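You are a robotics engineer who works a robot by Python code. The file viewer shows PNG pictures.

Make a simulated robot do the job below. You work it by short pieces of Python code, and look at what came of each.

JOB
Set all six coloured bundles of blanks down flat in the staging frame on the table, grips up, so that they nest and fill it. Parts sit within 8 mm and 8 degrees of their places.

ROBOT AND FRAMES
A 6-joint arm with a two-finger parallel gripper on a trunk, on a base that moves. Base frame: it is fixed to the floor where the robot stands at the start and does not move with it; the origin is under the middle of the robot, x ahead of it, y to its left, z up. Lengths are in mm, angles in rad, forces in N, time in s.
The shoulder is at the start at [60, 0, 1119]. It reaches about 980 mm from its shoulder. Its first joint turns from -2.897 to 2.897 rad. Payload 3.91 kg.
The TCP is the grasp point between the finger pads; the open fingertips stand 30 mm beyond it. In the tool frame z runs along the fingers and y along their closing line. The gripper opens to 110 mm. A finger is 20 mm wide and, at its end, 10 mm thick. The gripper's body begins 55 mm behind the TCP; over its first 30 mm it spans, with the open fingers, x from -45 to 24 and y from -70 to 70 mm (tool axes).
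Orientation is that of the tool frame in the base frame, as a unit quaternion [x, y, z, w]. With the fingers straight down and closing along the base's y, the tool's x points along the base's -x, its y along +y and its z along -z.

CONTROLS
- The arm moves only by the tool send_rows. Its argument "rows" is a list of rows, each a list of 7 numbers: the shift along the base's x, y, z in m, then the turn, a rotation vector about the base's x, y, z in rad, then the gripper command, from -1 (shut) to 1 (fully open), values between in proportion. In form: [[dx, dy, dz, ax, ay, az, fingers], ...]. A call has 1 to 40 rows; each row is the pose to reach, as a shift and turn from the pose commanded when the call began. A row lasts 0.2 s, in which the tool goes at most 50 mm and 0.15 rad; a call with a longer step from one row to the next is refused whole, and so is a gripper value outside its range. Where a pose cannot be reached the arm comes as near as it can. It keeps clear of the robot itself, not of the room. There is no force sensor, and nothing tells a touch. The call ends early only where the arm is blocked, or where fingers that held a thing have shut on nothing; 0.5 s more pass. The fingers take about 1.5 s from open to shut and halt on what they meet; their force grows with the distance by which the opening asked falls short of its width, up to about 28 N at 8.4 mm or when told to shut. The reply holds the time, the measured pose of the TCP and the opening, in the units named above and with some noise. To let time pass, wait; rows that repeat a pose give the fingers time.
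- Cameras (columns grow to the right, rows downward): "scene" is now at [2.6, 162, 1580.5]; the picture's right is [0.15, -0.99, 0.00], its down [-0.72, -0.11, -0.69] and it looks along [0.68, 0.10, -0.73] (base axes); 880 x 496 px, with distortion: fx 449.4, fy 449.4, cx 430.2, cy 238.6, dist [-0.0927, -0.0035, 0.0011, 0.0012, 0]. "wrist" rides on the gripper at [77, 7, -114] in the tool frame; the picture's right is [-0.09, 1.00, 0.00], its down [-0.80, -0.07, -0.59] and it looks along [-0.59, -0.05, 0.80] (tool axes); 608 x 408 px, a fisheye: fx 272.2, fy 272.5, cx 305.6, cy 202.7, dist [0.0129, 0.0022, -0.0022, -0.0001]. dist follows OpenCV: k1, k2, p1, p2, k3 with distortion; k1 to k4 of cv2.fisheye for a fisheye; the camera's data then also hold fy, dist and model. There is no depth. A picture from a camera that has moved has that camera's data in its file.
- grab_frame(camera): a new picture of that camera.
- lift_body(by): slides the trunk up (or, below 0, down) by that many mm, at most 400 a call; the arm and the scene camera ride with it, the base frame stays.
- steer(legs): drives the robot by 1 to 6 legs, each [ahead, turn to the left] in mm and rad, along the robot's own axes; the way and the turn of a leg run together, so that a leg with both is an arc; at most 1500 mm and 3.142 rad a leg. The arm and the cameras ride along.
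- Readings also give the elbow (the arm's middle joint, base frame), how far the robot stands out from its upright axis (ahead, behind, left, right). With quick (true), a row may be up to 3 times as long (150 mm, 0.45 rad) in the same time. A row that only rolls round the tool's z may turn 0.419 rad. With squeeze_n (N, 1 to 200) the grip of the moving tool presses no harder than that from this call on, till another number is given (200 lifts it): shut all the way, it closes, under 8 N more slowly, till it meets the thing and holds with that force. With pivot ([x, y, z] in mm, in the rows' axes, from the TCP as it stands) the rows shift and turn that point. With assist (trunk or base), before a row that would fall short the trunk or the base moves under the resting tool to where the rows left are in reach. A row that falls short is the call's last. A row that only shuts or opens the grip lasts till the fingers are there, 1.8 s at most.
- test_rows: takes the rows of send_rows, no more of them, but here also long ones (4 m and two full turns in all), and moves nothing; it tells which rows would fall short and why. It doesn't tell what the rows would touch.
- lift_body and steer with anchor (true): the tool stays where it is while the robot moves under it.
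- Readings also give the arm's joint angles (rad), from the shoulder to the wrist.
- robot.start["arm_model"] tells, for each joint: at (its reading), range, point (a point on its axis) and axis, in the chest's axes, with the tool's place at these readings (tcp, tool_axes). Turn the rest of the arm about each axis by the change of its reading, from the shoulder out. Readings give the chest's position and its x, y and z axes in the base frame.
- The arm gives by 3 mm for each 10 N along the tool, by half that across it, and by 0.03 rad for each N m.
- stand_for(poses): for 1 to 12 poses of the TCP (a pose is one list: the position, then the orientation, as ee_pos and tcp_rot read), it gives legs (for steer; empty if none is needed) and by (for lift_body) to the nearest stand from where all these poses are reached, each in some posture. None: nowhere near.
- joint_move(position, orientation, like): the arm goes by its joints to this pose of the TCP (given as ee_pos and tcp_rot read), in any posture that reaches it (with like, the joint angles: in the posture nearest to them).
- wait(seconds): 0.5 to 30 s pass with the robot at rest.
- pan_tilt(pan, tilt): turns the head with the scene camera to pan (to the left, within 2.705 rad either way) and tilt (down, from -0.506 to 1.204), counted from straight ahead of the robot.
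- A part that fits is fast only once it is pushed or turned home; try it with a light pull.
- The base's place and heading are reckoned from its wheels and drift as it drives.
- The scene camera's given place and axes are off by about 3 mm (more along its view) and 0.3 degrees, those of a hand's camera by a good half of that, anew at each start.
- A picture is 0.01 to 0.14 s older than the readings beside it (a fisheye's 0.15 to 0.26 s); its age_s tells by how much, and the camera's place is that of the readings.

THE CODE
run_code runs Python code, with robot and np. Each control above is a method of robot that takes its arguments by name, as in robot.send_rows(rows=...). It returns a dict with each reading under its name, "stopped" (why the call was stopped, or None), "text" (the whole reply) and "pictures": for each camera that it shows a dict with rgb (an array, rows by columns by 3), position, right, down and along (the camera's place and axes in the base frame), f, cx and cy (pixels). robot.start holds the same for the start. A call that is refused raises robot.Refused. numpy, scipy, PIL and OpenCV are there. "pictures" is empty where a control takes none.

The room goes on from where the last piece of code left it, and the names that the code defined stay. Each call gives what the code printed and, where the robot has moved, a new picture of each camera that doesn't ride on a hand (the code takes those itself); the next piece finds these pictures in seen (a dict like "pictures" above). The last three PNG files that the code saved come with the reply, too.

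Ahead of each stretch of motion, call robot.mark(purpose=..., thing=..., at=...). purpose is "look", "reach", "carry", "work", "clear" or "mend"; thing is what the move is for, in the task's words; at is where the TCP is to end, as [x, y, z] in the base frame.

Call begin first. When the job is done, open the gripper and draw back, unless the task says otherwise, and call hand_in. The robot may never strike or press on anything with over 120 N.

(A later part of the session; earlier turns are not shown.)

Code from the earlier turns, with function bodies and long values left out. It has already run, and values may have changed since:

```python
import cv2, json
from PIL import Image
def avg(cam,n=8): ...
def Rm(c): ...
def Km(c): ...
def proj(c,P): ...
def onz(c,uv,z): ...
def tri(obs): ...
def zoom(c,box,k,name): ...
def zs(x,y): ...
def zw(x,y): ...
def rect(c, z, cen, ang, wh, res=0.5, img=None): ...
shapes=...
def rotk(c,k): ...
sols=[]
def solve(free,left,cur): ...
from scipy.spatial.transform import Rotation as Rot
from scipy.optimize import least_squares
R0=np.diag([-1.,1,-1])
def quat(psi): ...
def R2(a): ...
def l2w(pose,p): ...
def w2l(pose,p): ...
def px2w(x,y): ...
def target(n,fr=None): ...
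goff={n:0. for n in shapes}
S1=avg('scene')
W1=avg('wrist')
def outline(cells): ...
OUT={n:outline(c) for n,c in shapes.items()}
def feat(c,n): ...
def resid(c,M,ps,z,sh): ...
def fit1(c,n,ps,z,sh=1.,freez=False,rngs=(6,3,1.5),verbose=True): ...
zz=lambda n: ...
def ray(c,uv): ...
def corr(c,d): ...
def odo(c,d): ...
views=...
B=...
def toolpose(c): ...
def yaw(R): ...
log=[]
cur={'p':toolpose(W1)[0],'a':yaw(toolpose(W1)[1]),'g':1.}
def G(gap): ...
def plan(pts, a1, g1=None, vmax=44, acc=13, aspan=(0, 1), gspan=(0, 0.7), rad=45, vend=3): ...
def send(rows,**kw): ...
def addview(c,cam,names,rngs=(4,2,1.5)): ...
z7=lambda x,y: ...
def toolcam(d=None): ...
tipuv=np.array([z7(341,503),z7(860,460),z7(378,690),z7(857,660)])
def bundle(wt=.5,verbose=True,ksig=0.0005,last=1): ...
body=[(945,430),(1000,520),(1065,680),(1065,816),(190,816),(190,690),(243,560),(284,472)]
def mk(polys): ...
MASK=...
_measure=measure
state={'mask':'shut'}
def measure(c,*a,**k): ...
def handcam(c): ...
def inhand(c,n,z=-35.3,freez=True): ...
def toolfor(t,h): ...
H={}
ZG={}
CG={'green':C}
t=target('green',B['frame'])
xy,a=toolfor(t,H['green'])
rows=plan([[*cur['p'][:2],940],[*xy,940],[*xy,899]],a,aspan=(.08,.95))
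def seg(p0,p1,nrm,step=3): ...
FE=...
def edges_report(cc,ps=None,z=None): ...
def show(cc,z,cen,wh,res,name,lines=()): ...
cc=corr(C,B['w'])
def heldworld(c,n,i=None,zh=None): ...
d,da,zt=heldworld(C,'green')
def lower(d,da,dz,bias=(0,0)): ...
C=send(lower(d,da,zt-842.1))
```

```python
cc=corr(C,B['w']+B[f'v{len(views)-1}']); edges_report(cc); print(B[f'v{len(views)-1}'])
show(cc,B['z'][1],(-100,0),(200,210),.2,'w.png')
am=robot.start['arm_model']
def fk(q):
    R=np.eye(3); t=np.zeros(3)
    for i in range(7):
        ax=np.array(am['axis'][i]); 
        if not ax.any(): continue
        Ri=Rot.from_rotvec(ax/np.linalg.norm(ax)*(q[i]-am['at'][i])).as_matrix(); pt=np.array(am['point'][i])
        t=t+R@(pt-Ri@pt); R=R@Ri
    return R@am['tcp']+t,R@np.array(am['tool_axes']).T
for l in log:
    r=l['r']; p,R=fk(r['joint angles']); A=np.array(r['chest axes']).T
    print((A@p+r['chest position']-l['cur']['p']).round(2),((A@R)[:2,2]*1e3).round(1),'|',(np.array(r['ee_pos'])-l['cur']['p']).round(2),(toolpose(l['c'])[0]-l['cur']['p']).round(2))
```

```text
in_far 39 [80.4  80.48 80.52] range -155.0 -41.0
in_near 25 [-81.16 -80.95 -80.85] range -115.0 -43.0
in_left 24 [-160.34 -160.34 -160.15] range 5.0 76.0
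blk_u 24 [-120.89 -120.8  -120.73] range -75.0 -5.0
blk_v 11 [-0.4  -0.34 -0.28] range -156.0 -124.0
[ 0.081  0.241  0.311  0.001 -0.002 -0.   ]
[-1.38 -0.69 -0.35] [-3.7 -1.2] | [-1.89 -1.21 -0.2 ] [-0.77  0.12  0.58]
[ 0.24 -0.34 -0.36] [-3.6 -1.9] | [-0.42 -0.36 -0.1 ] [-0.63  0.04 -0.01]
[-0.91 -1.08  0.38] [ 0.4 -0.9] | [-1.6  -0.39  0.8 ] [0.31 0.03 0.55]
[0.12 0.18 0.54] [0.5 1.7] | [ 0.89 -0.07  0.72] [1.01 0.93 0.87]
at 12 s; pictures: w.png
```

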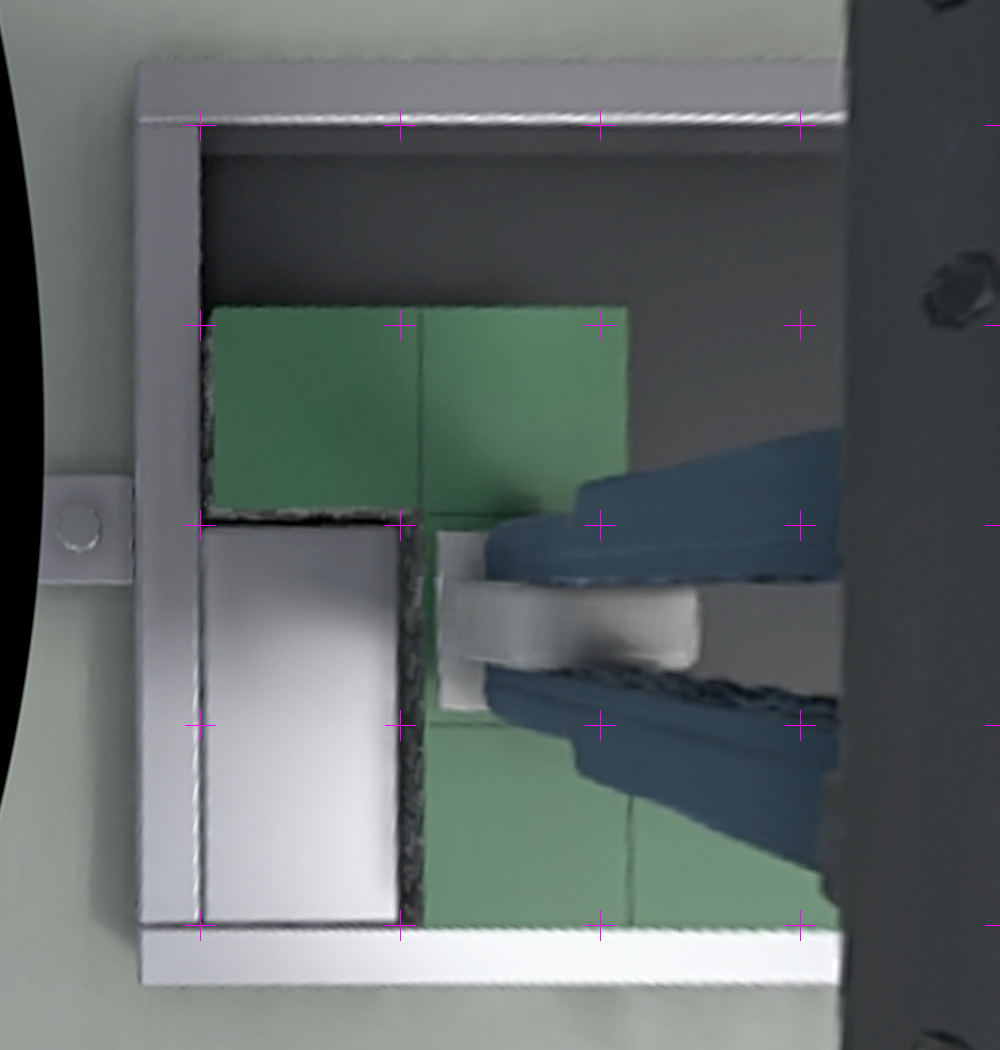

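```python
def uv2w(d): return R2(B['frame'][2]-np.pi/2)@np.array(d,float)
def nudge(du,dv,dz=0,da=0):
    d=uv2w((du,dv)); return send([[d[0]/1e3,d[1]/1e3,dz/1e3,0,0,da,-1]])
def release_and_reach(n,m,aoff=None):
    robot.mark(purpose='clear',thing=f'{n} bundle of blanks',at=[float(x) for x in cur['p']])
    c0=send([[0,0,0,0,0,0,G(30)]])
    g=B[m]; robot.mark(purpose='reach',thing=f'{m} bundle of blanks',at=[float(g[0]),float(g[1]),874.5])
    rows=plan([[*cur['p'][:2],935],[g[0],g[1],935],[g[0],g[1],903]],g[2]+goff[m],G(42),aspan=(.08,.95))
    return c0,send(rows)
C=nudge(-1.1,-2.1,-.3)
C0,C=release_and_reach('green','red'); zoom(C,(0,0,608,408),2,'w.png'); zoom(C0,(150,0,480,250),4,'a.png')
state['mask']='open'
B['green_p']=target('green',B['frame']); B['z'][2]=842
addview(C,'w',['red','yellow','orange','purple','blue'])
addview(avg('scene'),'s',['green_p','frame','purple','blue','yellow'],rngs=(2,1.5)); bundle(last=2)
def offs():
    for n in shapes:
        if n+'_p' in B:
            t=target(n,B['frame']); p=B[n+'_p']; print(n,'off',(w2l(B['frame'],p[:2])-w2l(B['frame'],t[:2])).round(2),np.degrees(p[2]-t[2]).round(2))
offs()
```

```text
1 rows; stopped None t 12.3 ee [482.0, 334.8, 877.5] gap 13.4 q [-0.255, 0.6, 0.0, 2.265, 0.01, 0.274, 1.838] chest [150.7, 24.8, 1118.8]
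  cmd [480.44 334.2  876.68] -60.91 | from cam [482.74 335.33 877.43] -60.95 z axis [0.6 4.1] | read yaw -61.02
1 rows; stopped None t 13.1 ee [480.3, 333.5, 875.2] gap 30.2 q [-0.255, 0.602, 0.0, 2.267, 0.012, 0.271, 1.838] chest [150.7, 25.0, 1118.7]
  cmd [480.44 334.2  876.68] -60.91 | from cam [479.76 334.15 876.78] -60.93 z axis [-2.9  3.2] | read yaw -61.02
17 rows; stopped None t 17.0 ee [800.6, 338.9, 902.2] gap 41.4 q [0.086, 0.97, 0.0, 1.29, -0.003, 0.88, 0.023] chest [150.7, 25.0, 1118.7]
  cmd [799.65 338.5  903.  ] 24.3 | from cam [800.25 338.66 903.1 ] 24.29 z axis [ 2.1 -2.2] | read yaw 24.13
red     x 799.80 y 338.35 a 24.18 z 838.80 sh 0.84 n 92 mad 0.10
yellow  x 764.29 y 449.84 a 29.31 z 838.80 sh 0.80 n 139 mad 0.10
orange  x 810.91 y 140.74 a 43.85 z 838.80 sh 0.81 n 130 mad 0.10
purple  x 660.61 y 571.53 a 42.73 z 838.80 sh 0.92 n 39 mad 0.01
blue few
green   x 482.80 y 335.27 a -61.12 z 842.00 sh 0.86 n 130 mad 0.07
frame   x 549.47 y 257.14 a 29.35 z 833.99 sh 0.31 n 182 mad 0.11
purple  x 661.80 y 570.65 a 42.49 z 838.80 sh 1.04 n 143 mad 0.09
blue    x 441.12 y 553.59 a 33.30 z 838.80 sh 1.04 n 130 mad 0.09
yellow  x 764.98 y 449.35 a 29.24 z 838.80 sh 1.01 n 143 mad 0.01
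8 red 92 0.07; 8 yellow 139 0.06; 8 orange 130 0.08; 8 purple 39 0.05; [ 0.044 -0.203  0.623] [-0.214  0.569 -0.298]
9 green_p 130 0.07; 9 frame 182 0.12; 9 purple 143 0.08; 9 blue 130 0.07; 9 yellow 143 0.04; [ 0.02  -0.049 -0.009] [0.231 0.104 0.294]
w [-0.198 -0.04   0.489  0.004 -0.001  0.   ] [0.226 0.524 0.853 0.001 0.001 0.001] 
z [838.881 833.988 843.894] [0.959 0.953 1.774] 
sh [0.981 1.018 0.464 0.329] [0.023 0.034 0.057 0.076] 
blue [440.721 553.187   0.582] [0.378 0.398 0.002] 33.36
purple [661.305 570.413   0.743] [0.374 0.309 0.002] 42.58
yellow [764.536 449.227   0.512] [0.306 0.262 0.001] 29.33
red [799.621 338.358   0.424] [0.303 0.26  0.001] 24.29
orange [810.856 141.494   0.766] [0.359 0.28  0.001] 43.9
green [702.641   2.479   0.512] [0.426 0.255 0.001] 29.32
frame [549.728 256.652   0.512] [0.271 0.243 0.001] 29.36
green_p [481.69  334.556  -1.065] [0.883 0.487 0.003] -61.03
green off [-1.26 -1.1 ] -0.39
at 17 s; pictures: scene, w.png, a.png
```

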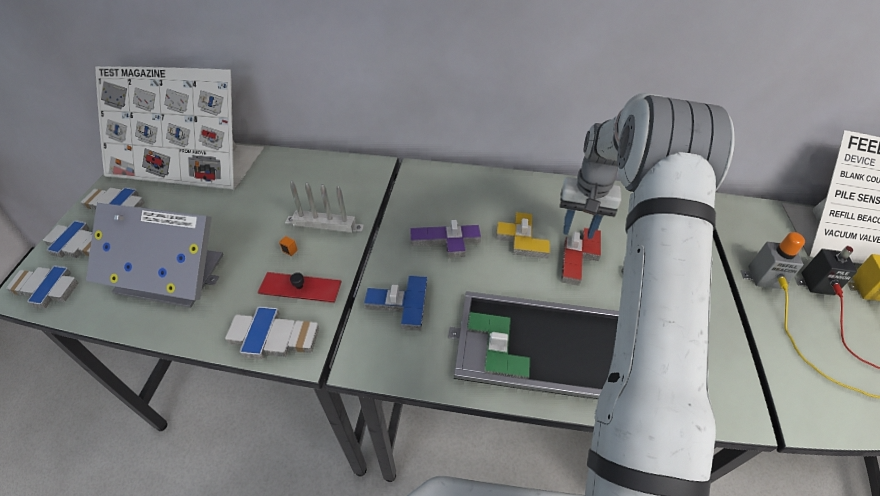

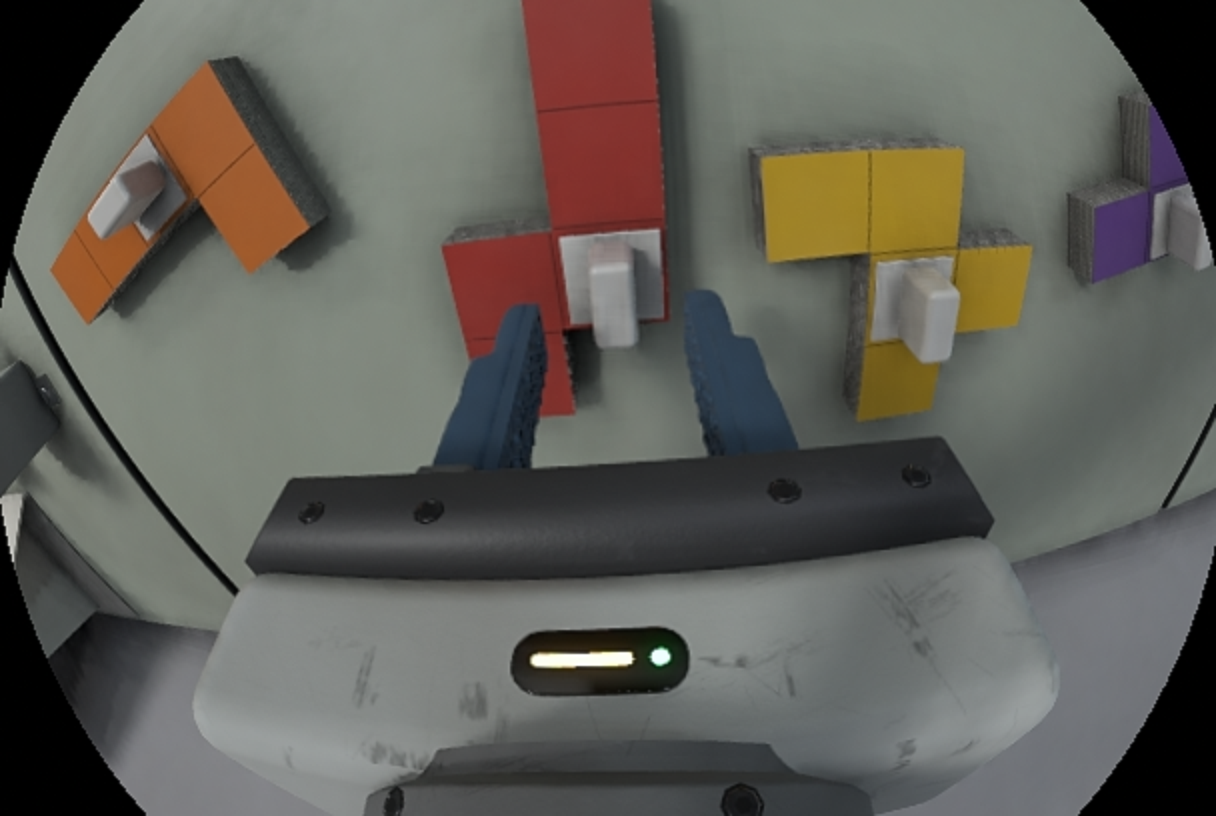

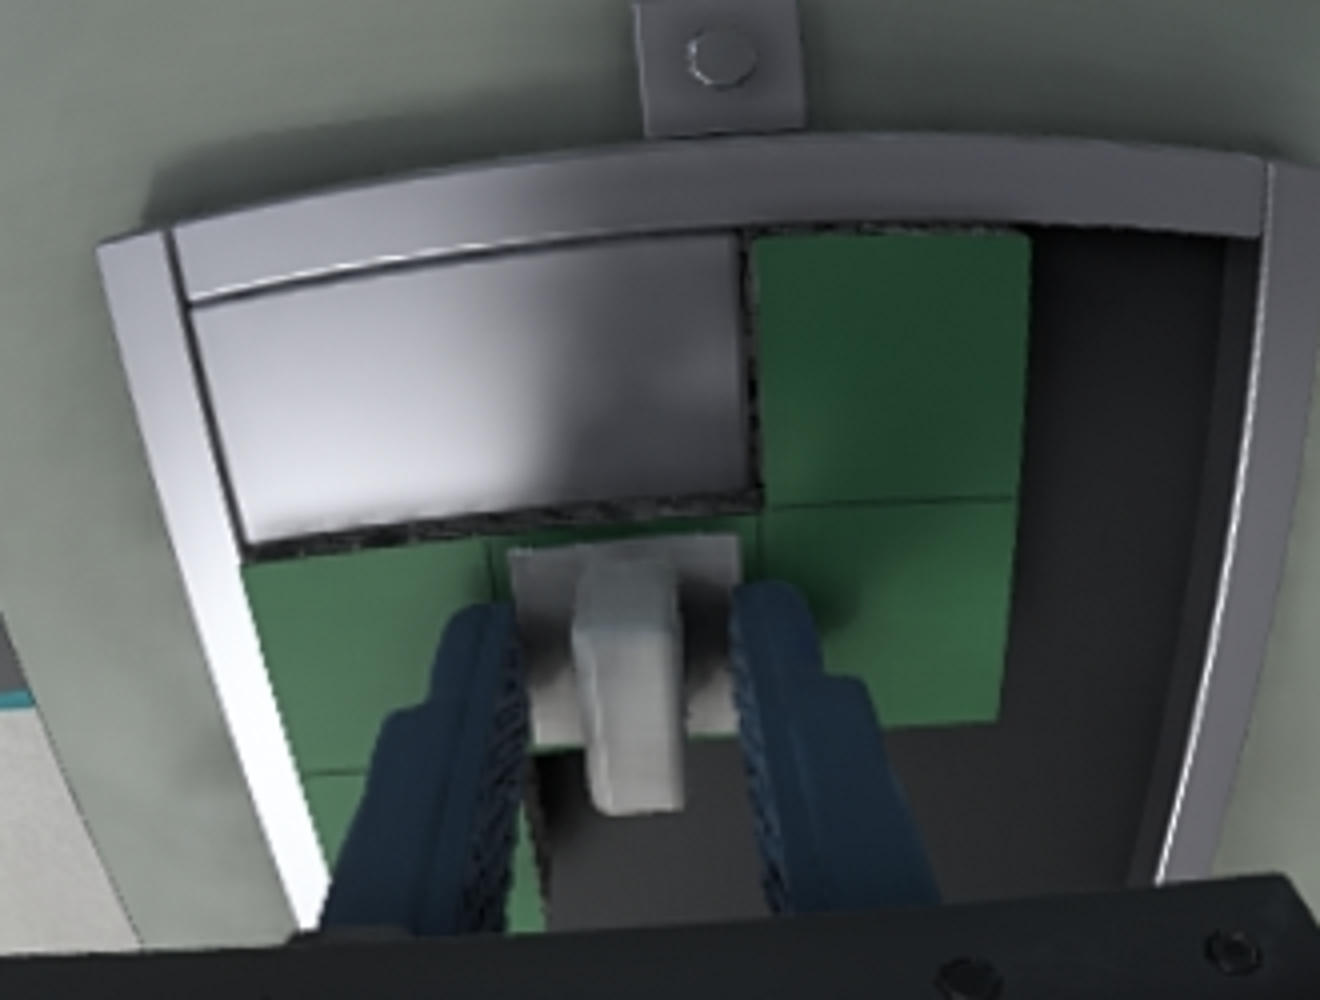

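```python
MASK['half']=MASK['open']|MASK['shut']|mk([[(515,300),(705,285),(720,340),(505,355)]])
state['mask']='half'; addview(C0,'w',['green_p','frame','yellow','red'],rngs=(3,2,1.5)); bundle(verbose=False); offs(); print(B['z'])
def grasp(n):
    g=B[n]
    rows=plan([[g[0],g[1],874.5]],g[2]+goff[n],G(26),gspan=(0,1))
    rows=np.r_[rows,[np.r_[rows[-1,:6],-1]]]
    c=send(rows); CG[n]=c; H[n],_=inhand(c,n)
    assert 12<log[-1]['r']['finger_gap']<15 and np.hypot(*H[n][:2])<3
    return c
def carry(n,bias=(0,0),zc=940,zh=902.5):
    t=target(n,B['frame']); t[:2]+=uv2w(bias); xy,a=toolfor(t,H[n])
    robot.mark(purpose='carry',thing=f'{n} bundle of blanks',at=[float(xy[0]),float(xy[1]),878])
    rows=plan([[*cur['p'][:2],zc],[*xy,zc],[*xy,zh]],a,aspan=ASP.get(n,(.12,.92)))
    tx=robot.test_rows(rows=rows.tolist())['text']; assert 'every row is in reach' in tx,tx
    c=send(rows); inhand(c,n); return c
ASP={}
grasp('red'); C=carry('red'); zoom(C,(0,0,608,408),2,'w.png')
```

```text
green   x 480.04 y 334.26 a -61.27 z 843.89 sh 1.16 n 75 mad 0.12
frame   x 547.90 y 255.88 a 29.28 z 833.99 sh 0.92 n 91 mad 0.13
yellow  x 763.17 y 448.57 a 29.26 z 838.88 sh 0.91 n 65 mad 0.09
red     x 799.10 y 337.74 a 24.49 z 838.88 sh 0.77 n 68 mad 0.10
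green off [-0.87 -0.82] -0.36
[839.277 834.253 843.074]
4 rows; stopped None t 18.6 ee [798.0, 336.4, 875.3] gap 13.1 q [0.087, 1.012, 0.0, 1.292, -0.002, 0.838, 0.021] chest [150.7, 25.0, 1118.7]
  cmd [799.17 338.5  874.5 ] 24.32 | from cam [799.24 338.01 874.47] 24.29 z axis [ 0.3 -1.9] | read yaw 24.13
red     x 0.74 y 0.23 a -0.15 z -36.19 sh 0.94 n 86 mad 0.00
16 rows; stopped None t 22.3 ee [571.3, 337.6, 900.9] gap 13.1 q [-0.126, 0.627, 0.0, 2.051, -0.002, 0.463, 1.71] chest [150.7, 25.0, 1118.7]
  cmd [571.54 339.08 902.5 ] -60.49 | from cam [572.01 337.42 902.89] -60.31 z axis [1.4 0.8] | read yaw -60.41
red     x 0.65 y 0.16 a -0.17 z -36.12 sh 0.92 n 86 mad 0.09
at 22 s; pictures: scene, w.png
```

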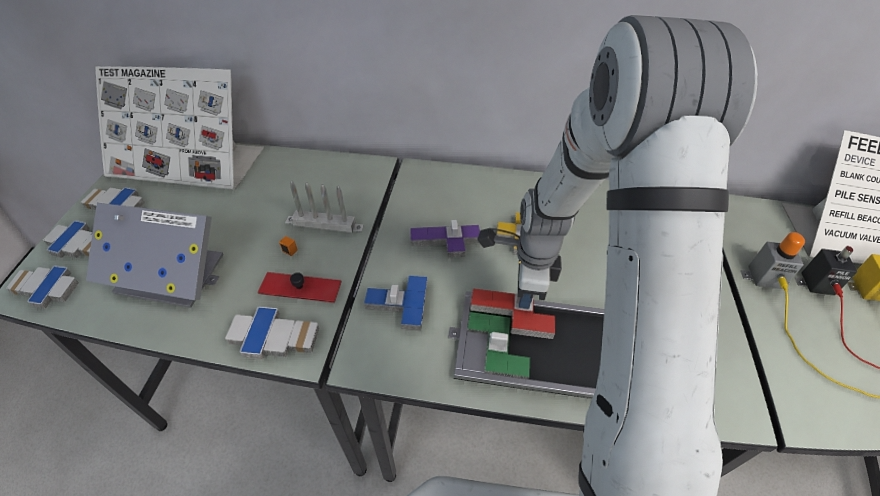

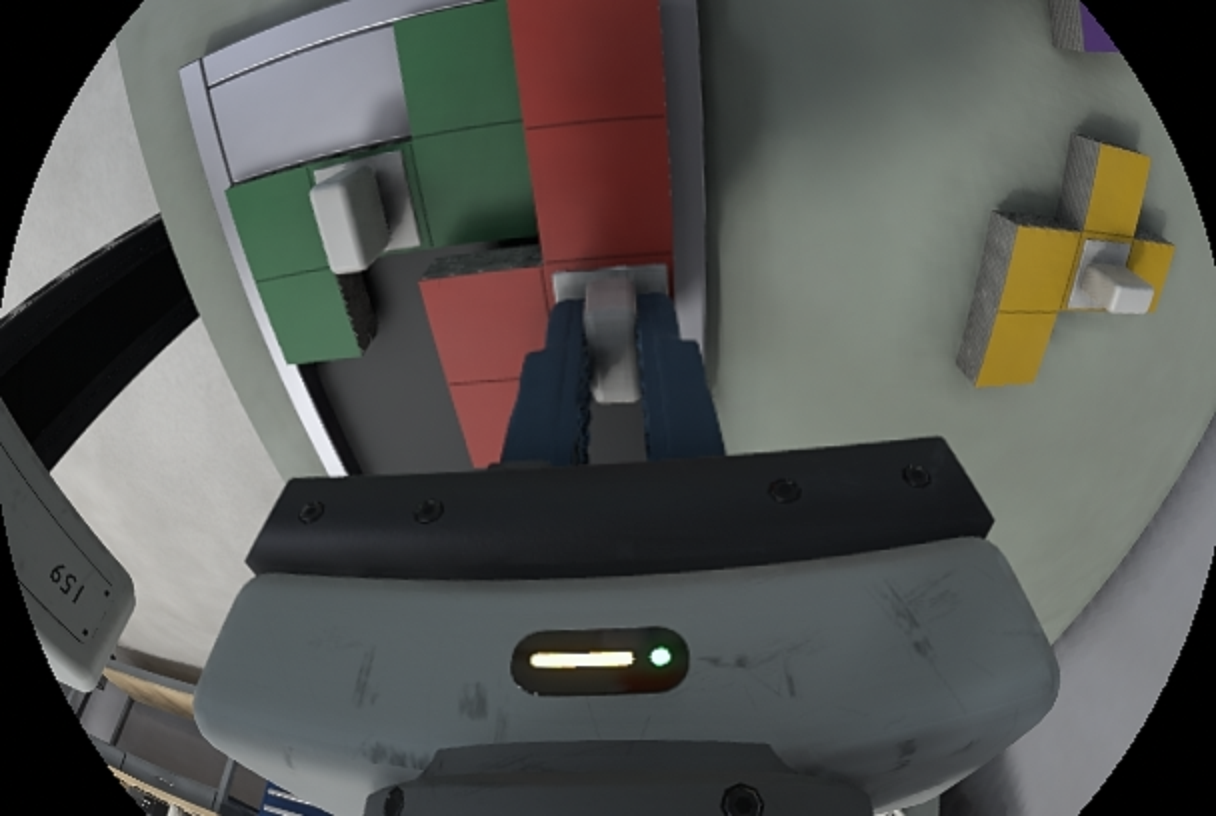

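```python
OCC=[]   # (name, pose, top z)
def blocked(c,n,X):
    bad=np.zeros(len(X),bool); Cp=c['position']
    for m,ps,zt in OCC:
        for z in np.r_[np.arange(zt-20,zt+.1,2.5),np.arange(zt+3,zt+26,3)]:
            if z<X[0,2]+2: continue
            t=(z-X[:,2])/(Cp[2]-X[:,2]); q=w2l(ps,X[:,:2]+t[:,None]*(Cp[:2]-X[:,:2]))
            if z>zt+.2: 
                hw=(17,9.5) if m=='orange' else (9.5,17); bad|=(abs(q)<hw).all(1)
            elif m!=n:
                for cell in shapes[m]: bad|=(abs(q-np.array(cell)*40)<21.5).all(1)
    return bad
def measure(c,n,ps,z,*a,**k):
    M=_measure(c,n,ps,z,*a,**k)
    if c['model']=='fisheye' and len(M): M=M[MASK[state['mask']][M[:,5].round().astype(int),M[:,4].round().astype(int)]==0]
    if len(M) and z>0: M=M[~blocked(c,n,np.c_[l2w(ps,M[:,:2]),np.full(len(M),z)])]
    return M
def setocc(c=None,held=None):
    OCC[:]=[(n,B[n+'_p'],B['z'][2]) for n in shapes if n+'_p' in B and n!=held]
    if held:
        p,R=toolpose(c); a=yaw(R); OCC.append((held,np.r_[p[:2]+R2(a)@H[held][:2],a+H[held][2]],p[2]-35.3))
def graspview(n,others):
    state['mask']='shut'; setocc(CG[n],n); addview(CG[n],'w',others,rngs=(3,2,1.5)); bundle(verbose=False)
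    cc=corr(CG[n],B['w']+B[f'v{len(views)-1}']); hc=handcam(CG[n]); R=Rm(cc).T@Rm(hc); p=cc['position']-R@hc['position']
    H[n][3]=B['z'][0]-p[2]; print('in-hand z',H[n][3])
def hoverview(c,n,others):
    state['mask']='shut'; setocc(c,n); addview(c,'w',others,rngs=(3,2,1.5)); bundle(verbose=False); offs(); print(B['z'],B[f'v{len(views)-1}']*[1,1,1,1e3,1e3,1e3])
    return heldworld(c,n)
graspview('red',['yellow','orange'])
d,da,zt=hoverview(C,'red',['green_p','frame','yellow'])
def overlay(c,name,k=2):
    v=views[-1]; im=cv2.resize(c['rgb'],None,fx=k,fy=k,interpolation=cv2.INTER_CUBIC)
    for n,M in v['obs'].items():
        for u in M[:,4:6]: cv2.circle(im,tuple(((u+.5)*k-.5).round().astype(int).tolist()),1,(0,255,255),-1)
    Image.fromarray(im).save(name)
overlay(C,'a.png')
show(corr(C,B['w']+B[f'v{len(views)-1}']),B['z'][1],(-80,0),(200,210),.2,'w.png')
```

```text
yellow  x 764.06 y 449.38 a 29.42 z 839.28 sh 1.11 n 114 mad 0.10
orange  x 810.50 y 142.96 a 44.06 z 839.28 sh 1.15 n 100 mad 0.10
in-hand z -35.89216462459649
green   x 482.32 y 332.56 a -61.06 z 843.05 sh 0.88 n 83 mad 0.10
frame   x 183.06 y 896.64 a 29.55 z 834.17 sh 0.40 n 22 mad 0.01
yellow  x 765.97 y 447.75 a 29.28 z 839.16 sh 0.66 n 126 mad 0.10
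green off [-0.74 -0.57] -0.32
[839.764 834.855 843.248] [ 0.215 -1.165 -0.093 -2.278  0.616  0.708]
red     x 0.34 y 0.06 a -0.24 z -35.89 sh 0.87 n 87 mad 0.09
held red top z 866.2 off (u,v) [ 0.01 -0.02] deg 0.13 tool [571.6  338.61 902.09]
at 22 s; pictures: a.png, w.png
```

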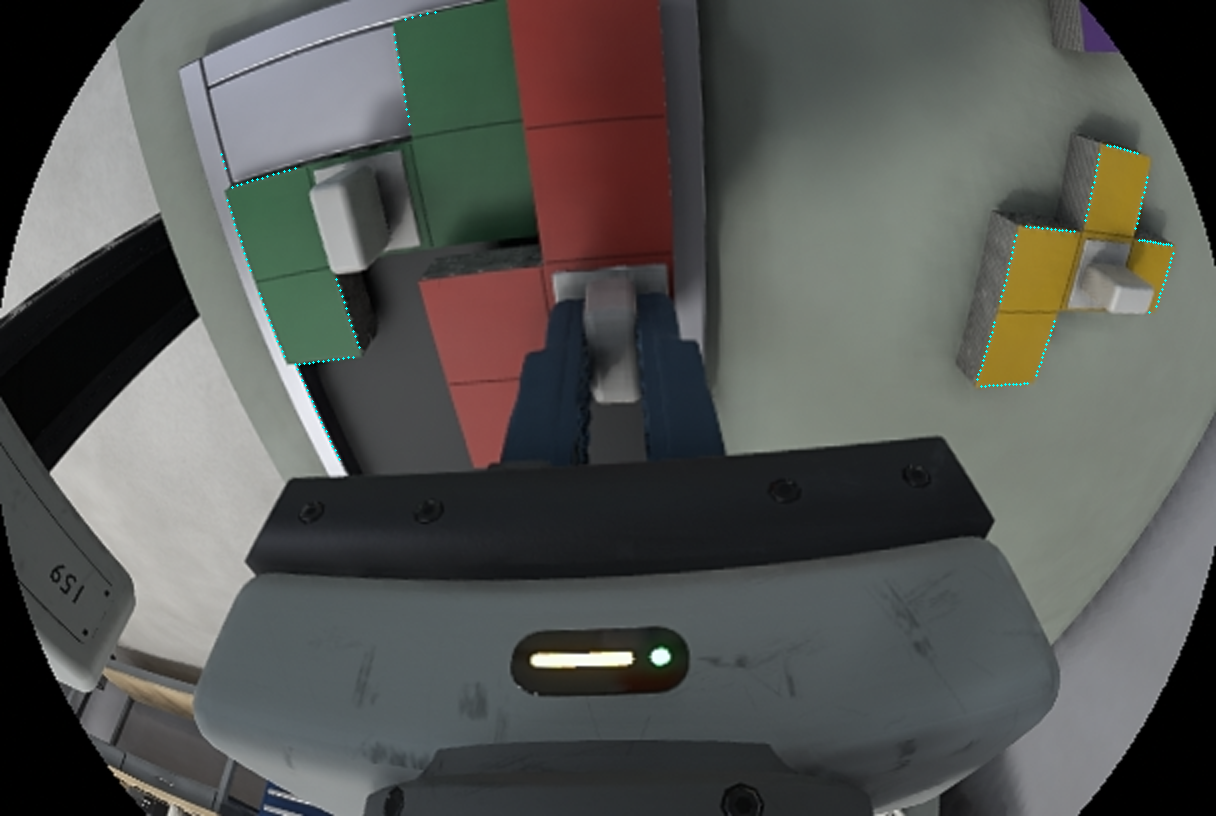

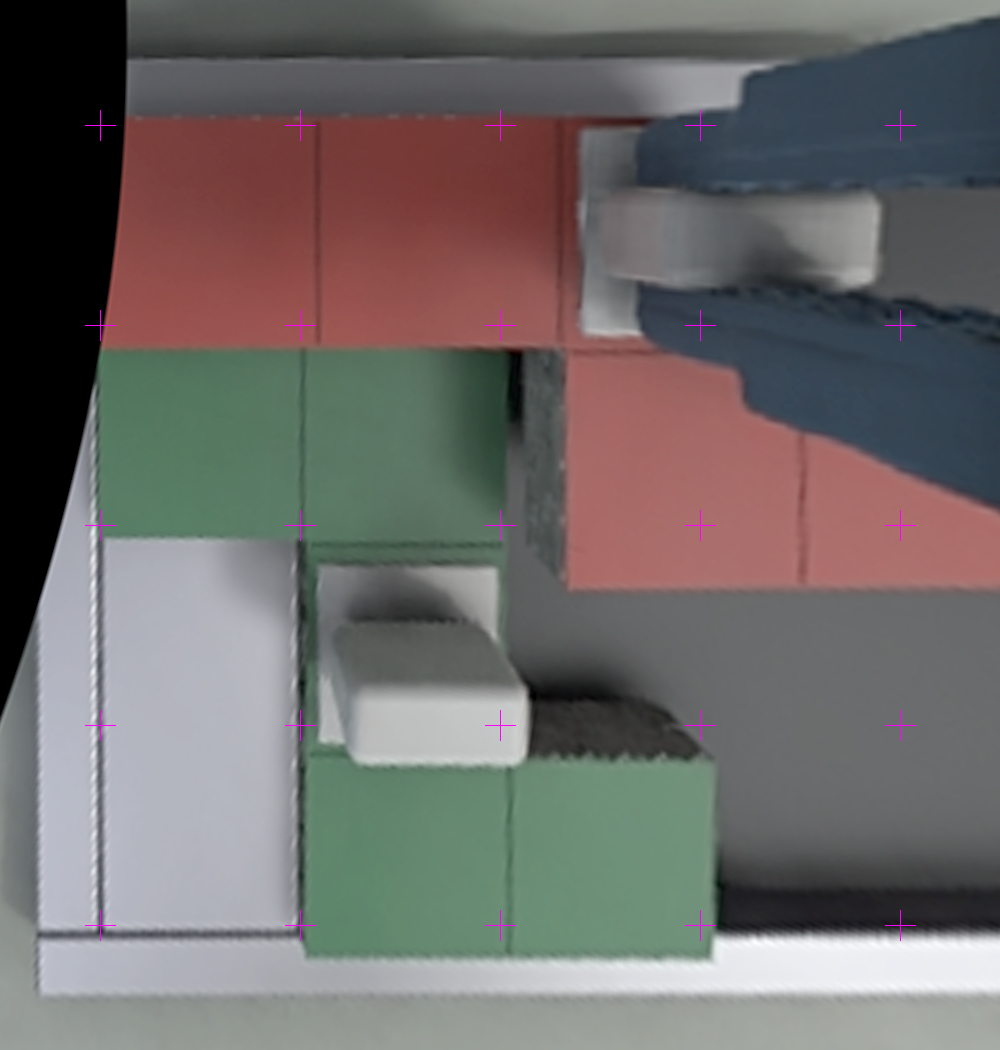

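```python
def lower(d,da,dz,bias=(0,0),snug=(0,0)):
    d1=-d+uv2w(bias); d2=uv2w(snug)-uv2w(bias)
    fr=[.04,.12,.3,.55,.78,.92,1]; fx=[.8,1,1,1,1,1,1]; fs=[0,0,0,0,.3,.9,1]
    return [[*((d1*b+d2*s_)/1e3),-dz*a/1e3,0,0,-da*b,-1] for a,b,s_ in zip(fr,fx,fs)]
C=send(lower(d,da,zt-B['z'][2]-.4,bias=(.3,-.3),snug=(-1,.6))); zoom(C,(0,0,608,408),2,'w.png')
inhand(C,'red'); hoverview(C,'red',['green_p','yellow']);
```

```text
7 rows; stopped None t 24.0 ee [571.7, 340.1, 880.5] gap 13.1 q [-0.127, 0.675, 0.0, 2.044, -0.003, 0.421, 1.723] chest [150.9, 25.0, 1118.7]
  cmd [571.59 340.27 879.95] -60.62 | from cam [572.69 339.97 880.56] -60.73 z axis [0.5 0.7] | read yaw -60.83
red     x 0.35 y 0.05 a -0.19 z -36.06 sh 0.78 n 87 mad 0.09
green   x 483.12 y 335.75 a -60.40 z 843.25 sh 1.24 n 77 mad 0.13
yellow  x 762.60 y 449.23 a 29.50 z 839.76 sh 1.25 n 87 mad 0.10
green off [-0.55 -0.2 ] -0.28
[839.687 834.873 842.579] [-0.562  0.445 -1.045 -0.043 -0.13  -0.533]
red     x 0.23 y 0.10 a -0.16 z -35.89 sh 0.80 n 86 mad 0.10
held red top z 845.77 off (u,v) [-1.05  1.14] deg -0.22 tool [572.09 340.   881.66]
at 24 s; pictures: scene, w.png
```

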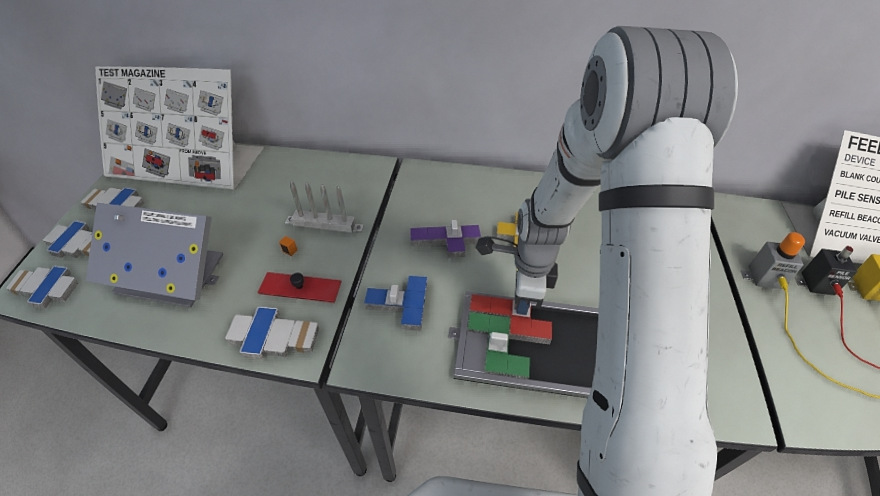

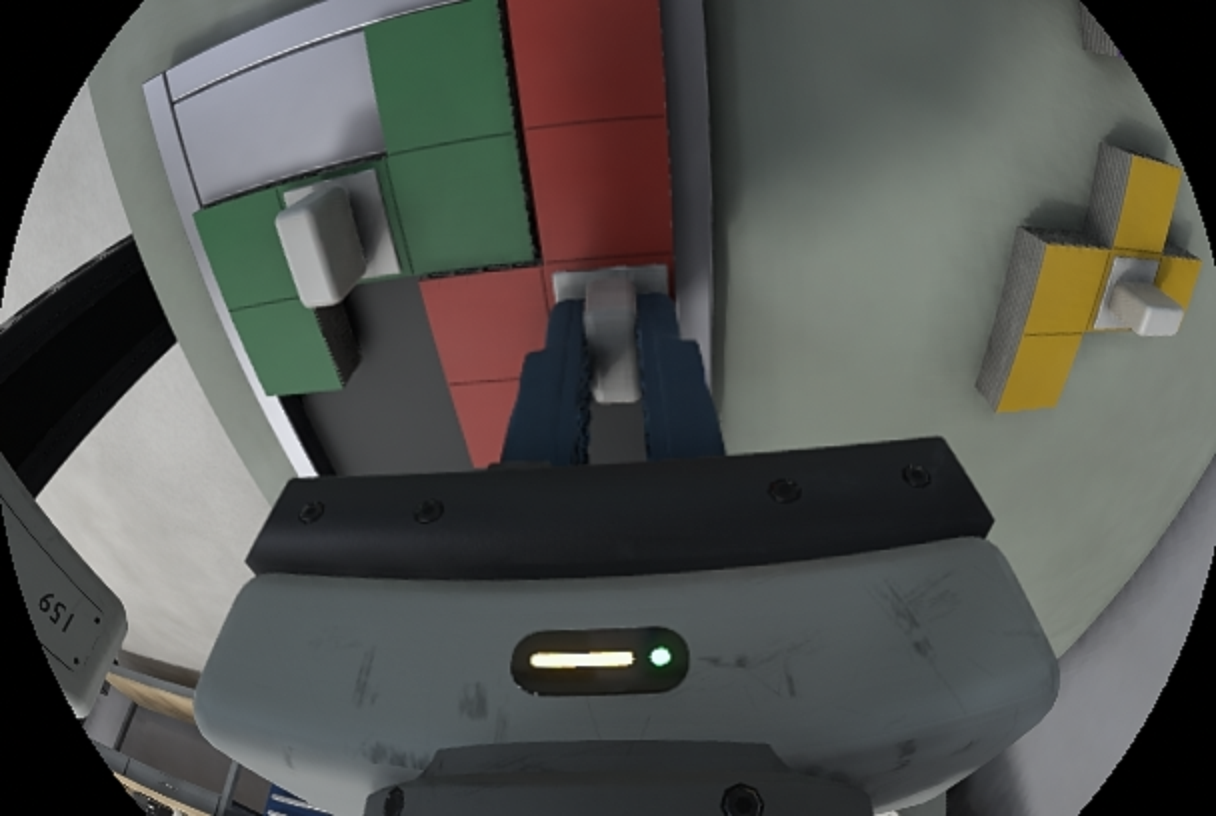

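```python
def release(n,dz,duv=(0,0),da=0):
    d=uv2w(duv)
    robot.mark(purpose='clear',thing=f'{n} bundle of blanks',at=[float(x) for x in cur['p']+[d[0],d[1],dz]])
    row=[d[0]/1e3,d[1]/1e3,dz/1e3,0,0,da]
    return send(([row+[-1]] if any(row) else [])+[row+[G(30)]])
def reach(m,aspan=(.08,.95)):
    g=B[m]; robot.mark(purpose='reach',thing=f'{m} bundle of blanks',at=[float(g[0]),float(g[1]),874.5])
    return send(plan([[*cur['p'][:2],935],[g[0],g[1],935],[g[0],g[1],903]],g[2]+goff[m],G(42),aspan=aspan))
C0=release('red',-2.); C=reach('yellow'); zoom(C,(0,0,608,408),2,'w.png'); zoom(C0,(0,0,608,408),2,'a.png')
B['red_p']=target('red',B['frame']); setocc()
state['mask']='half'; addview(C0,'w',['green_p','red_p','yellow'],rngs=(3,2,1.5))
state['mask']='open'; addview(C,'w',['yellow','purple'])
addview(avg('scene'),'s',['green_p','red_p','frame','purple','blue'],rngs=(2,1.5)); bundle(last=3); offs()
```

```text
2 rows; stopped None t 24.9 ee [571.4, 339.9, 877.7] gap 30.4 q [-0.127, 0.682, 0.0, 2.042, -0.005, 0.415, 1.726] chest [150.7, 25.0, 1118.7]
  cmd [571.59 340.27 877.95] -60.62 | from cam [571.87 340.33 878.03] -60.81 z axis [ 2. -1.] | read yaw -60.93
16 rows; stopped None t 28.7 ee [764.6, 449.7, 901.5] gap 40.4 q [-0.082, 1.035, 0.0, 1.155, 0.0, 0.951, 0.101] chest [150.8, 25.0, 1118.7]
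  cmd [763.91 449.24 903.  ] 29.3 | from cam [764.02 449.09 901.13] 29.29 z axis [-0.7 -0.6] | read yaw 29.32
green   x 481.69 y 334.46 a -61.22 z 842.58 sh 0.90 n 121 mad 0.12
red     x 571.92 y 340.19 a -60.94 z 842.58 sh 0.84 n 75 mad 0.10
yellow  x 763.87 y 449.05 a 29.30 z 839.69 sh 0.95 n 82 mad 0.01
yellow  x 762.99 y 448.95 a 29.24 z 839.69 sh 1.01 n 134 mad 0.10
purple  x 660.04 y 570.13 a 42.50 z 839.69 sh 0.99 n 117 mad 0.00
green   x 482.55 y 334.97 a -61.27 z 842.58 sh 0.63 n 130 mad 0.10
red     x 572.56 y 340.46 a -60.64 z 842.58 sh 0.70 n 130 mad 0.10
frame   x 463.39 y 411.78 a 28.82 z 834.87 sh 0.23 n 25 mad 0.10
purple  x 660.91 y 570.60 a 42.59 z 839.69 sh 1.03 n 143 mad 0.08
blue    x 440.24 y 553.29 a 33.35 z 839.69 sh 1.03 n 130 mad 0.01
14 green_p 121 0.1; 14 red_p 75 0.12; 14 yellow 82 0.05; [0.089 0.056 0.087] [-0.11  -0.413  0.969]
15 yellow 134 0.08; 15 purple 117 0.04; [-0.027  0.439  0.112] [ 0.897 -0.397  0.64 ]
16 green_p 130 0.14; 16 red_p 130 0.13; 16 frame 25 0.12; 16 purple 143 0.06; 16 blue 130 0.05; [ 0.031  0.035 -0.046] [ 0.132  0.107 -0.002]
w [-0.225 -0.04  -0.615  0.004 -0.     0.001] [0.173 0.521 0.768 0.001 0.001 0.001] 
z [839.422 834.577 842.652] [0.912 0.909 0.912] 
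sh [0.95  0.974 0.644 0.371] [0.015 0.029 0.048 0.068] 
blue [439.797 552.976   0.583] [0.26  0.297 0.002] 33.39
purple [660.475 570.386   0.744] [0.241 0.209 0.001] 42.6
yellow [763.775 449.186   0.512] [0.194 0.179 0.001] 29.33
red [798.966 338.287   0.424] [0.223 0.192 0.001] 24.32
orange [810.281 141.339   0.767] [0.291 0.223 0.001] 43.93
green [702.055   2.185   0.512] [0.344 0.224 0.001] 29.32
frame [548.903 256.565   0.512] [0.202 0.191 0.001] 29.34
green_p [481.853 334.34   -1.065] [0.207 0.232 0.001] -61.0
red_p [571.971 340.23   -1.061] [0.208 0.213 0.002] -60.79
red off [-1.63  1.11] -0.14
green off [-0.65 -0.33] -0.34
at 29 s; pictures: scene, w.png, a.png
```

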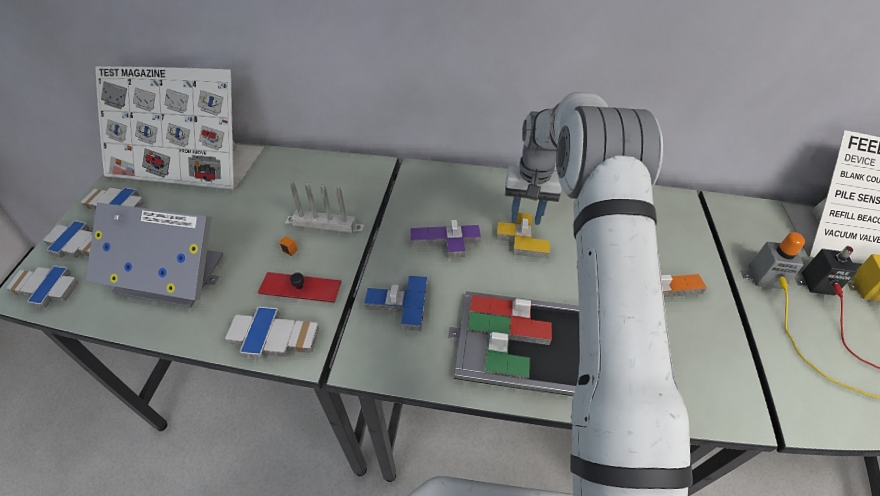

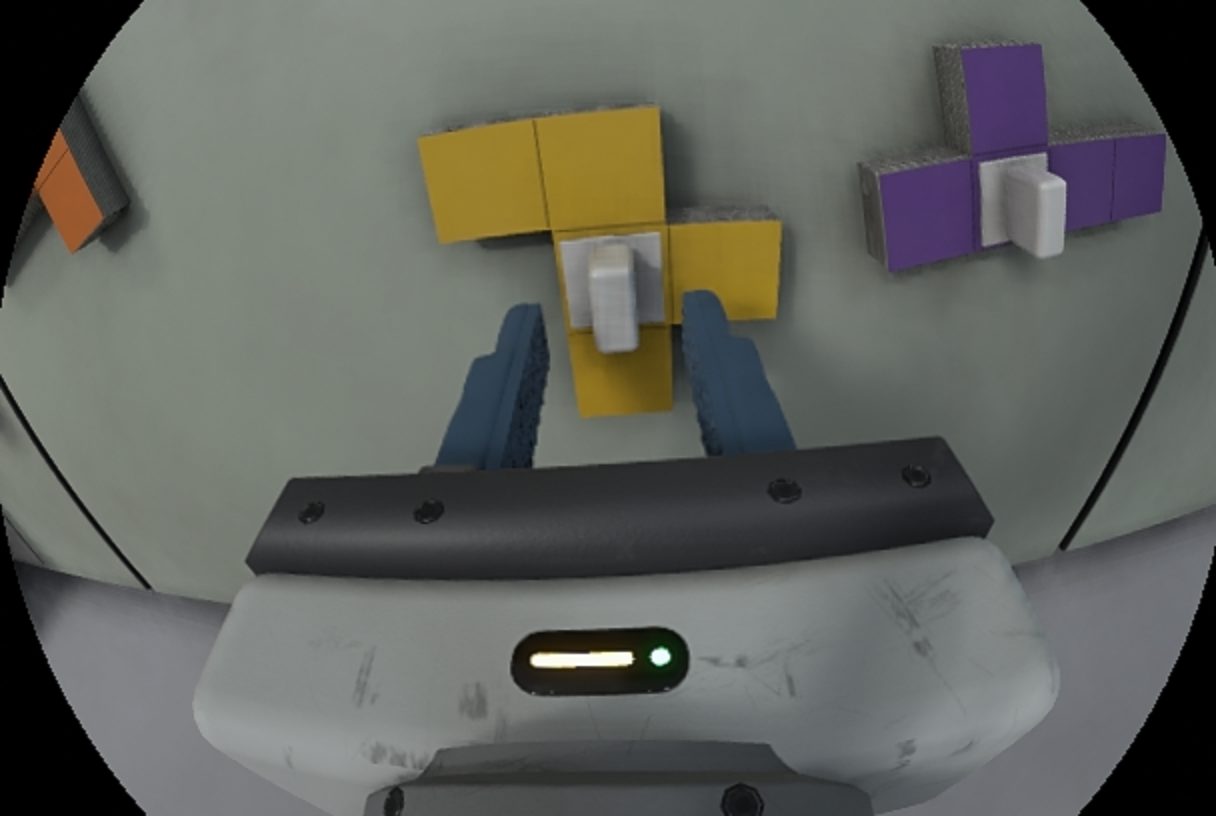

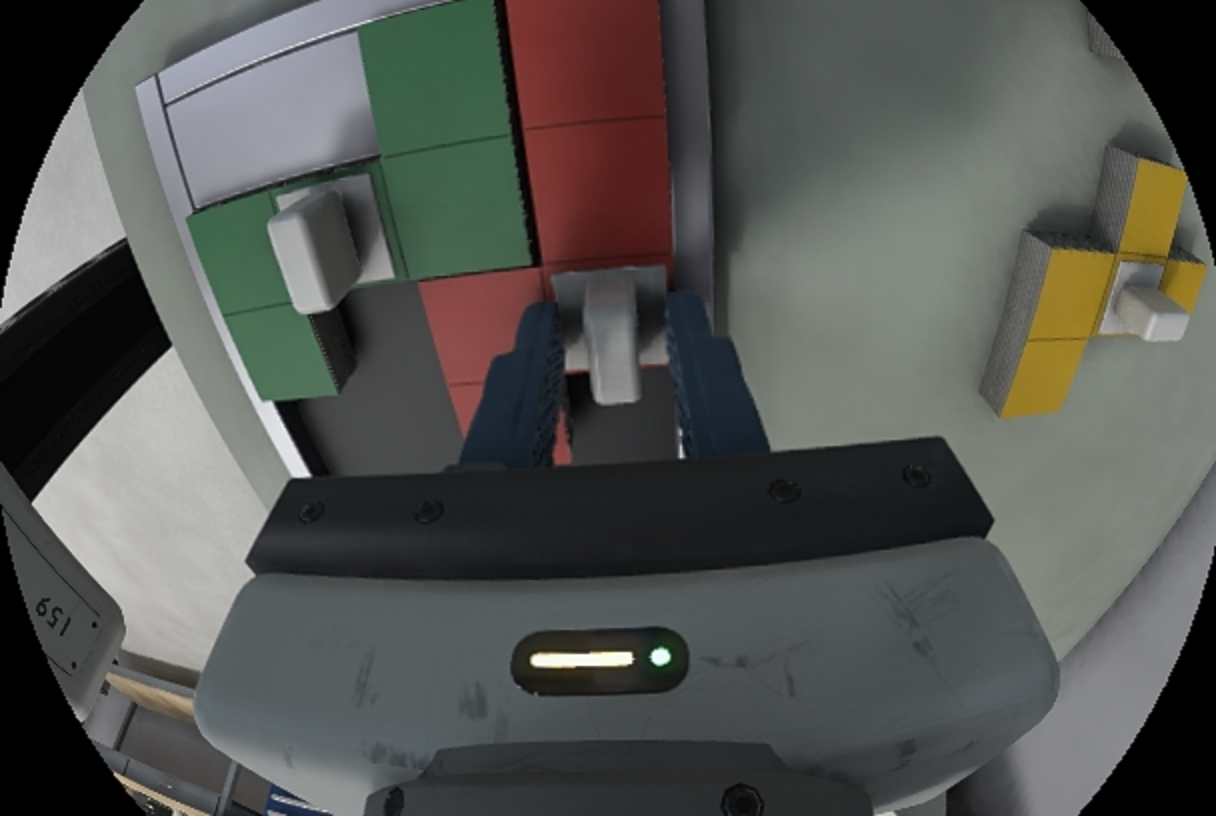

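```python
def fit1(c,n,ps,z,sh=1.,freez=False,rngs=(6,3,1.5),verbose=True):
    x=np.r_[ps,z,sh]
    for rg in rngs:
        M=measure(c,n,x[:3],x[3],x[4],rg)
        if len(M)<15: print(n,'few'); return None,None
        f=lambda y: np.r_[resid(c,M,y[:3],y[3],y[4]),(y[3]-z)*(0.01 if freez else 100),(y[4]-sh)*.3,(y[:3]-ps)*[.02,.02,1]]
        x=least_squares(f,x,loss='soft_l1' if rg>2 else 'cauchy',f_scale=.15*rg+.1,x_scale=[1,1,.01,1,1]).x
    e=resid(c,M,x[:3],x[3],x[4])
    if verbose: print(f'{n:7s} x {x[0]:.2f} y {x[1]:.2f} a {np.degrees(x[2]):.2f} z {x[3]:.2f} sh {x[4]:.2f} n {len(M)} mad {np.median(abs(e)):.2f}')
    return x,M
def bundle(wt=.5,verbose=True,ksig=0.0005,last=1):
    for i in range(len(views)): B.setdefault(f'v{i}',np.zeros(6))
    keys=list(B); idx=np.cumsum([0]+[len(B[k]) for k in keys]); N=idx[-1]
    sl={k:np.arange(idx[i],idx[i+1]) for i,k in enumerate(keys)}
    un=lambda x:{k:x[sl[k]] for k in keys}
    def prior(x):
        b=un(x); tp=onz(toolcam(b['w']),tipuv,30).mean(0)
        return np.concatenate([tp[:2]/[.6,.25],b['w'][:3]/1.5,b['w'][3:]/.003,b['s'][:3]/[3,3,6],b['s'][3:]/.005,b['odo']/[3,3,.005],(b['k']-1)/ksig,(b['z']-[839,834,840])/20])
    def fv_(x,i,rep=False):
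        b=un(x); v=views[i]; d=b[f'v{i}']; out=[d[:3]/.6,d[3:]/.0016]
        c=corr(v['c'],b[v['cam']]+d)
        if v['old']: c=odo(c,b['odo'])
        for n,M in v['obs'].items():
            fr=n=='frame'; M=M.copy(); M[:,:2]*=b['k']
            e=resid(c,M,b[n],b['z'][1 if fr else 2 if n.endswith('_p') else 0],b['sh'][2*fr+(v['cam']=='s')])
            if rep: print(i,n,len(e),np.median(abs(e)).round(2),end='; ')
            out.append(e/.25)
        if rep: print(d[:3],d[3:]*1e3)
        return np.concatenate(out)
    x=np.concatenate([B[k] for k in keys])
    for it in range(7):
        Hs=np.zeros((N,N)); gr=np.zeros(N)
        for i in range(-1,len(views)):
            f=prior if i<0 else (lambda y:fv_(y,i))
            ks=['w','s','odo','k','z'] if i<0 else [views[i]['cam'],f'v{i}','odo','k','z','sh']+list(views[i]['obs'])
            ii=np.concatenate([sl[k] for k in ks]); e=f(x); J=np.zeros((len(e),len(ii)))
            for j,k in enumerate(ii):
                y=x.copy(); y[k]+=1e-6; J[:,j]=(f(y)-e)/1e-6
            w=np.ones(len(e))
            if i>=0: w[6:]=wt**2/(1+(e[6:]/(4 if it<2 else 1))**2)
            Hs[np.ix_(ii,ii)]+=J.T@(J*w[:,None]); gr[ii]+=J.T@(w*e)
        x=x-np.linalg.solve(Hs+1e-9*np.eye(N),gr)
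    B.update(un(x))
    if verbose:
        for i in range(len(views)-last,len(views)): fv_(x,i,True)
        print('w',B['w'],'z',B['z'],'sh',B['sh'])
for v in views:
    if 'frame' in v['obs'] and len(v['obs']['frame'])<30: del v['obs']['frame']
bundle(); offs()
grasp('yellow'); C=carry('yellow',zc=945); zoom(C,(0,0,608,408),2,'w.png')
graspview('yellow',['purple'])
d,da,zt=hoverview(C,'yellow',['green_p','red_p','frame','orange']); overlay(C,'w.png')
```

```text
16 green_p 130 0.14; 16 red_p 130 0.12; 16 purple 143 0.06; 16 blue 130 0.05; [ 0.104  0.071 -0.065] [ 0.141  0.115 -0.139]
w [-0.234 -0.071 -0.593  0.004 -0.     0.001] z [839.281 834.342 842.788] sh [0.945 0.971 0.62  0.395]
red off [-1.69  0.9 ] -0.15
green off [-0.73 -0.55] -0.37
4 rows; stopped None t 30.3 ee [763.8, 449.6, 874.5] gap 13.0 q [-0.084, 1.08, 0.0, 1.145, 0.0, 0.918, 0.103] chest [150.8, 25.1, 1118.7]
  cmd [763.89 449.21 874.5 ] 29.33 | from cam [763.84 450.96 873.62] 29.32 z axis [-1.2 -3.1] | read yaw 29.32
yellow  x -1.54 y 0.11 a -0.01 z -34.99 sh 0.92 n 101 mad 0.01
18 rows; stopped None t 34.2 ee [520.8, 266.3, 902.5] gap 13.0 q [-0.052, 0.52, 0.0, 2.309, 0.007, 0.314, -1.501] chest [150.8, 25.1, 1118.7]
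  cmd [521.1  265.63 902.5 ] 119.35 | from cam [519.72 265.39 901.96] 119.11 z axis [-2.1 -0.1] | read yaw 118.92
yellow  x -1.49 y -0.01 a -0.05 z -35.10 sh 0.86 n 101 mad 0.10
purple  x 659.45 y 570.17 a 42.66 z 839.28 sh 1.10 n 95 mad 0.10
in-hand z -35.067749962378684
green   x 482.88 y 331.95 a -60.82 z 842.64 sh 0.65 n 19 mad 0.07
red few
frame   x 546.74 y 255.29 a 29.46 z 834.18 sh -0.41 n 70 mad 0.06
orange few
red off [-1.67  1.05] -0.15
green off [-0.73 -0.4 ] -0.36
[838.929 834.017 842.31 ] [-1.111  1.434 -1.465  1.843  1.717  1.832]
yellow  x -1.52 y -0.21 a 0.02 z -35.07 sh 0.90 n 101 mad 0.10
held yellow top z 869.06 off (u,v) [-1.07  0.77] deg -0.23 tool [520.76 266.39 904.13]
at 34 s; pictures: scene, w.png
```

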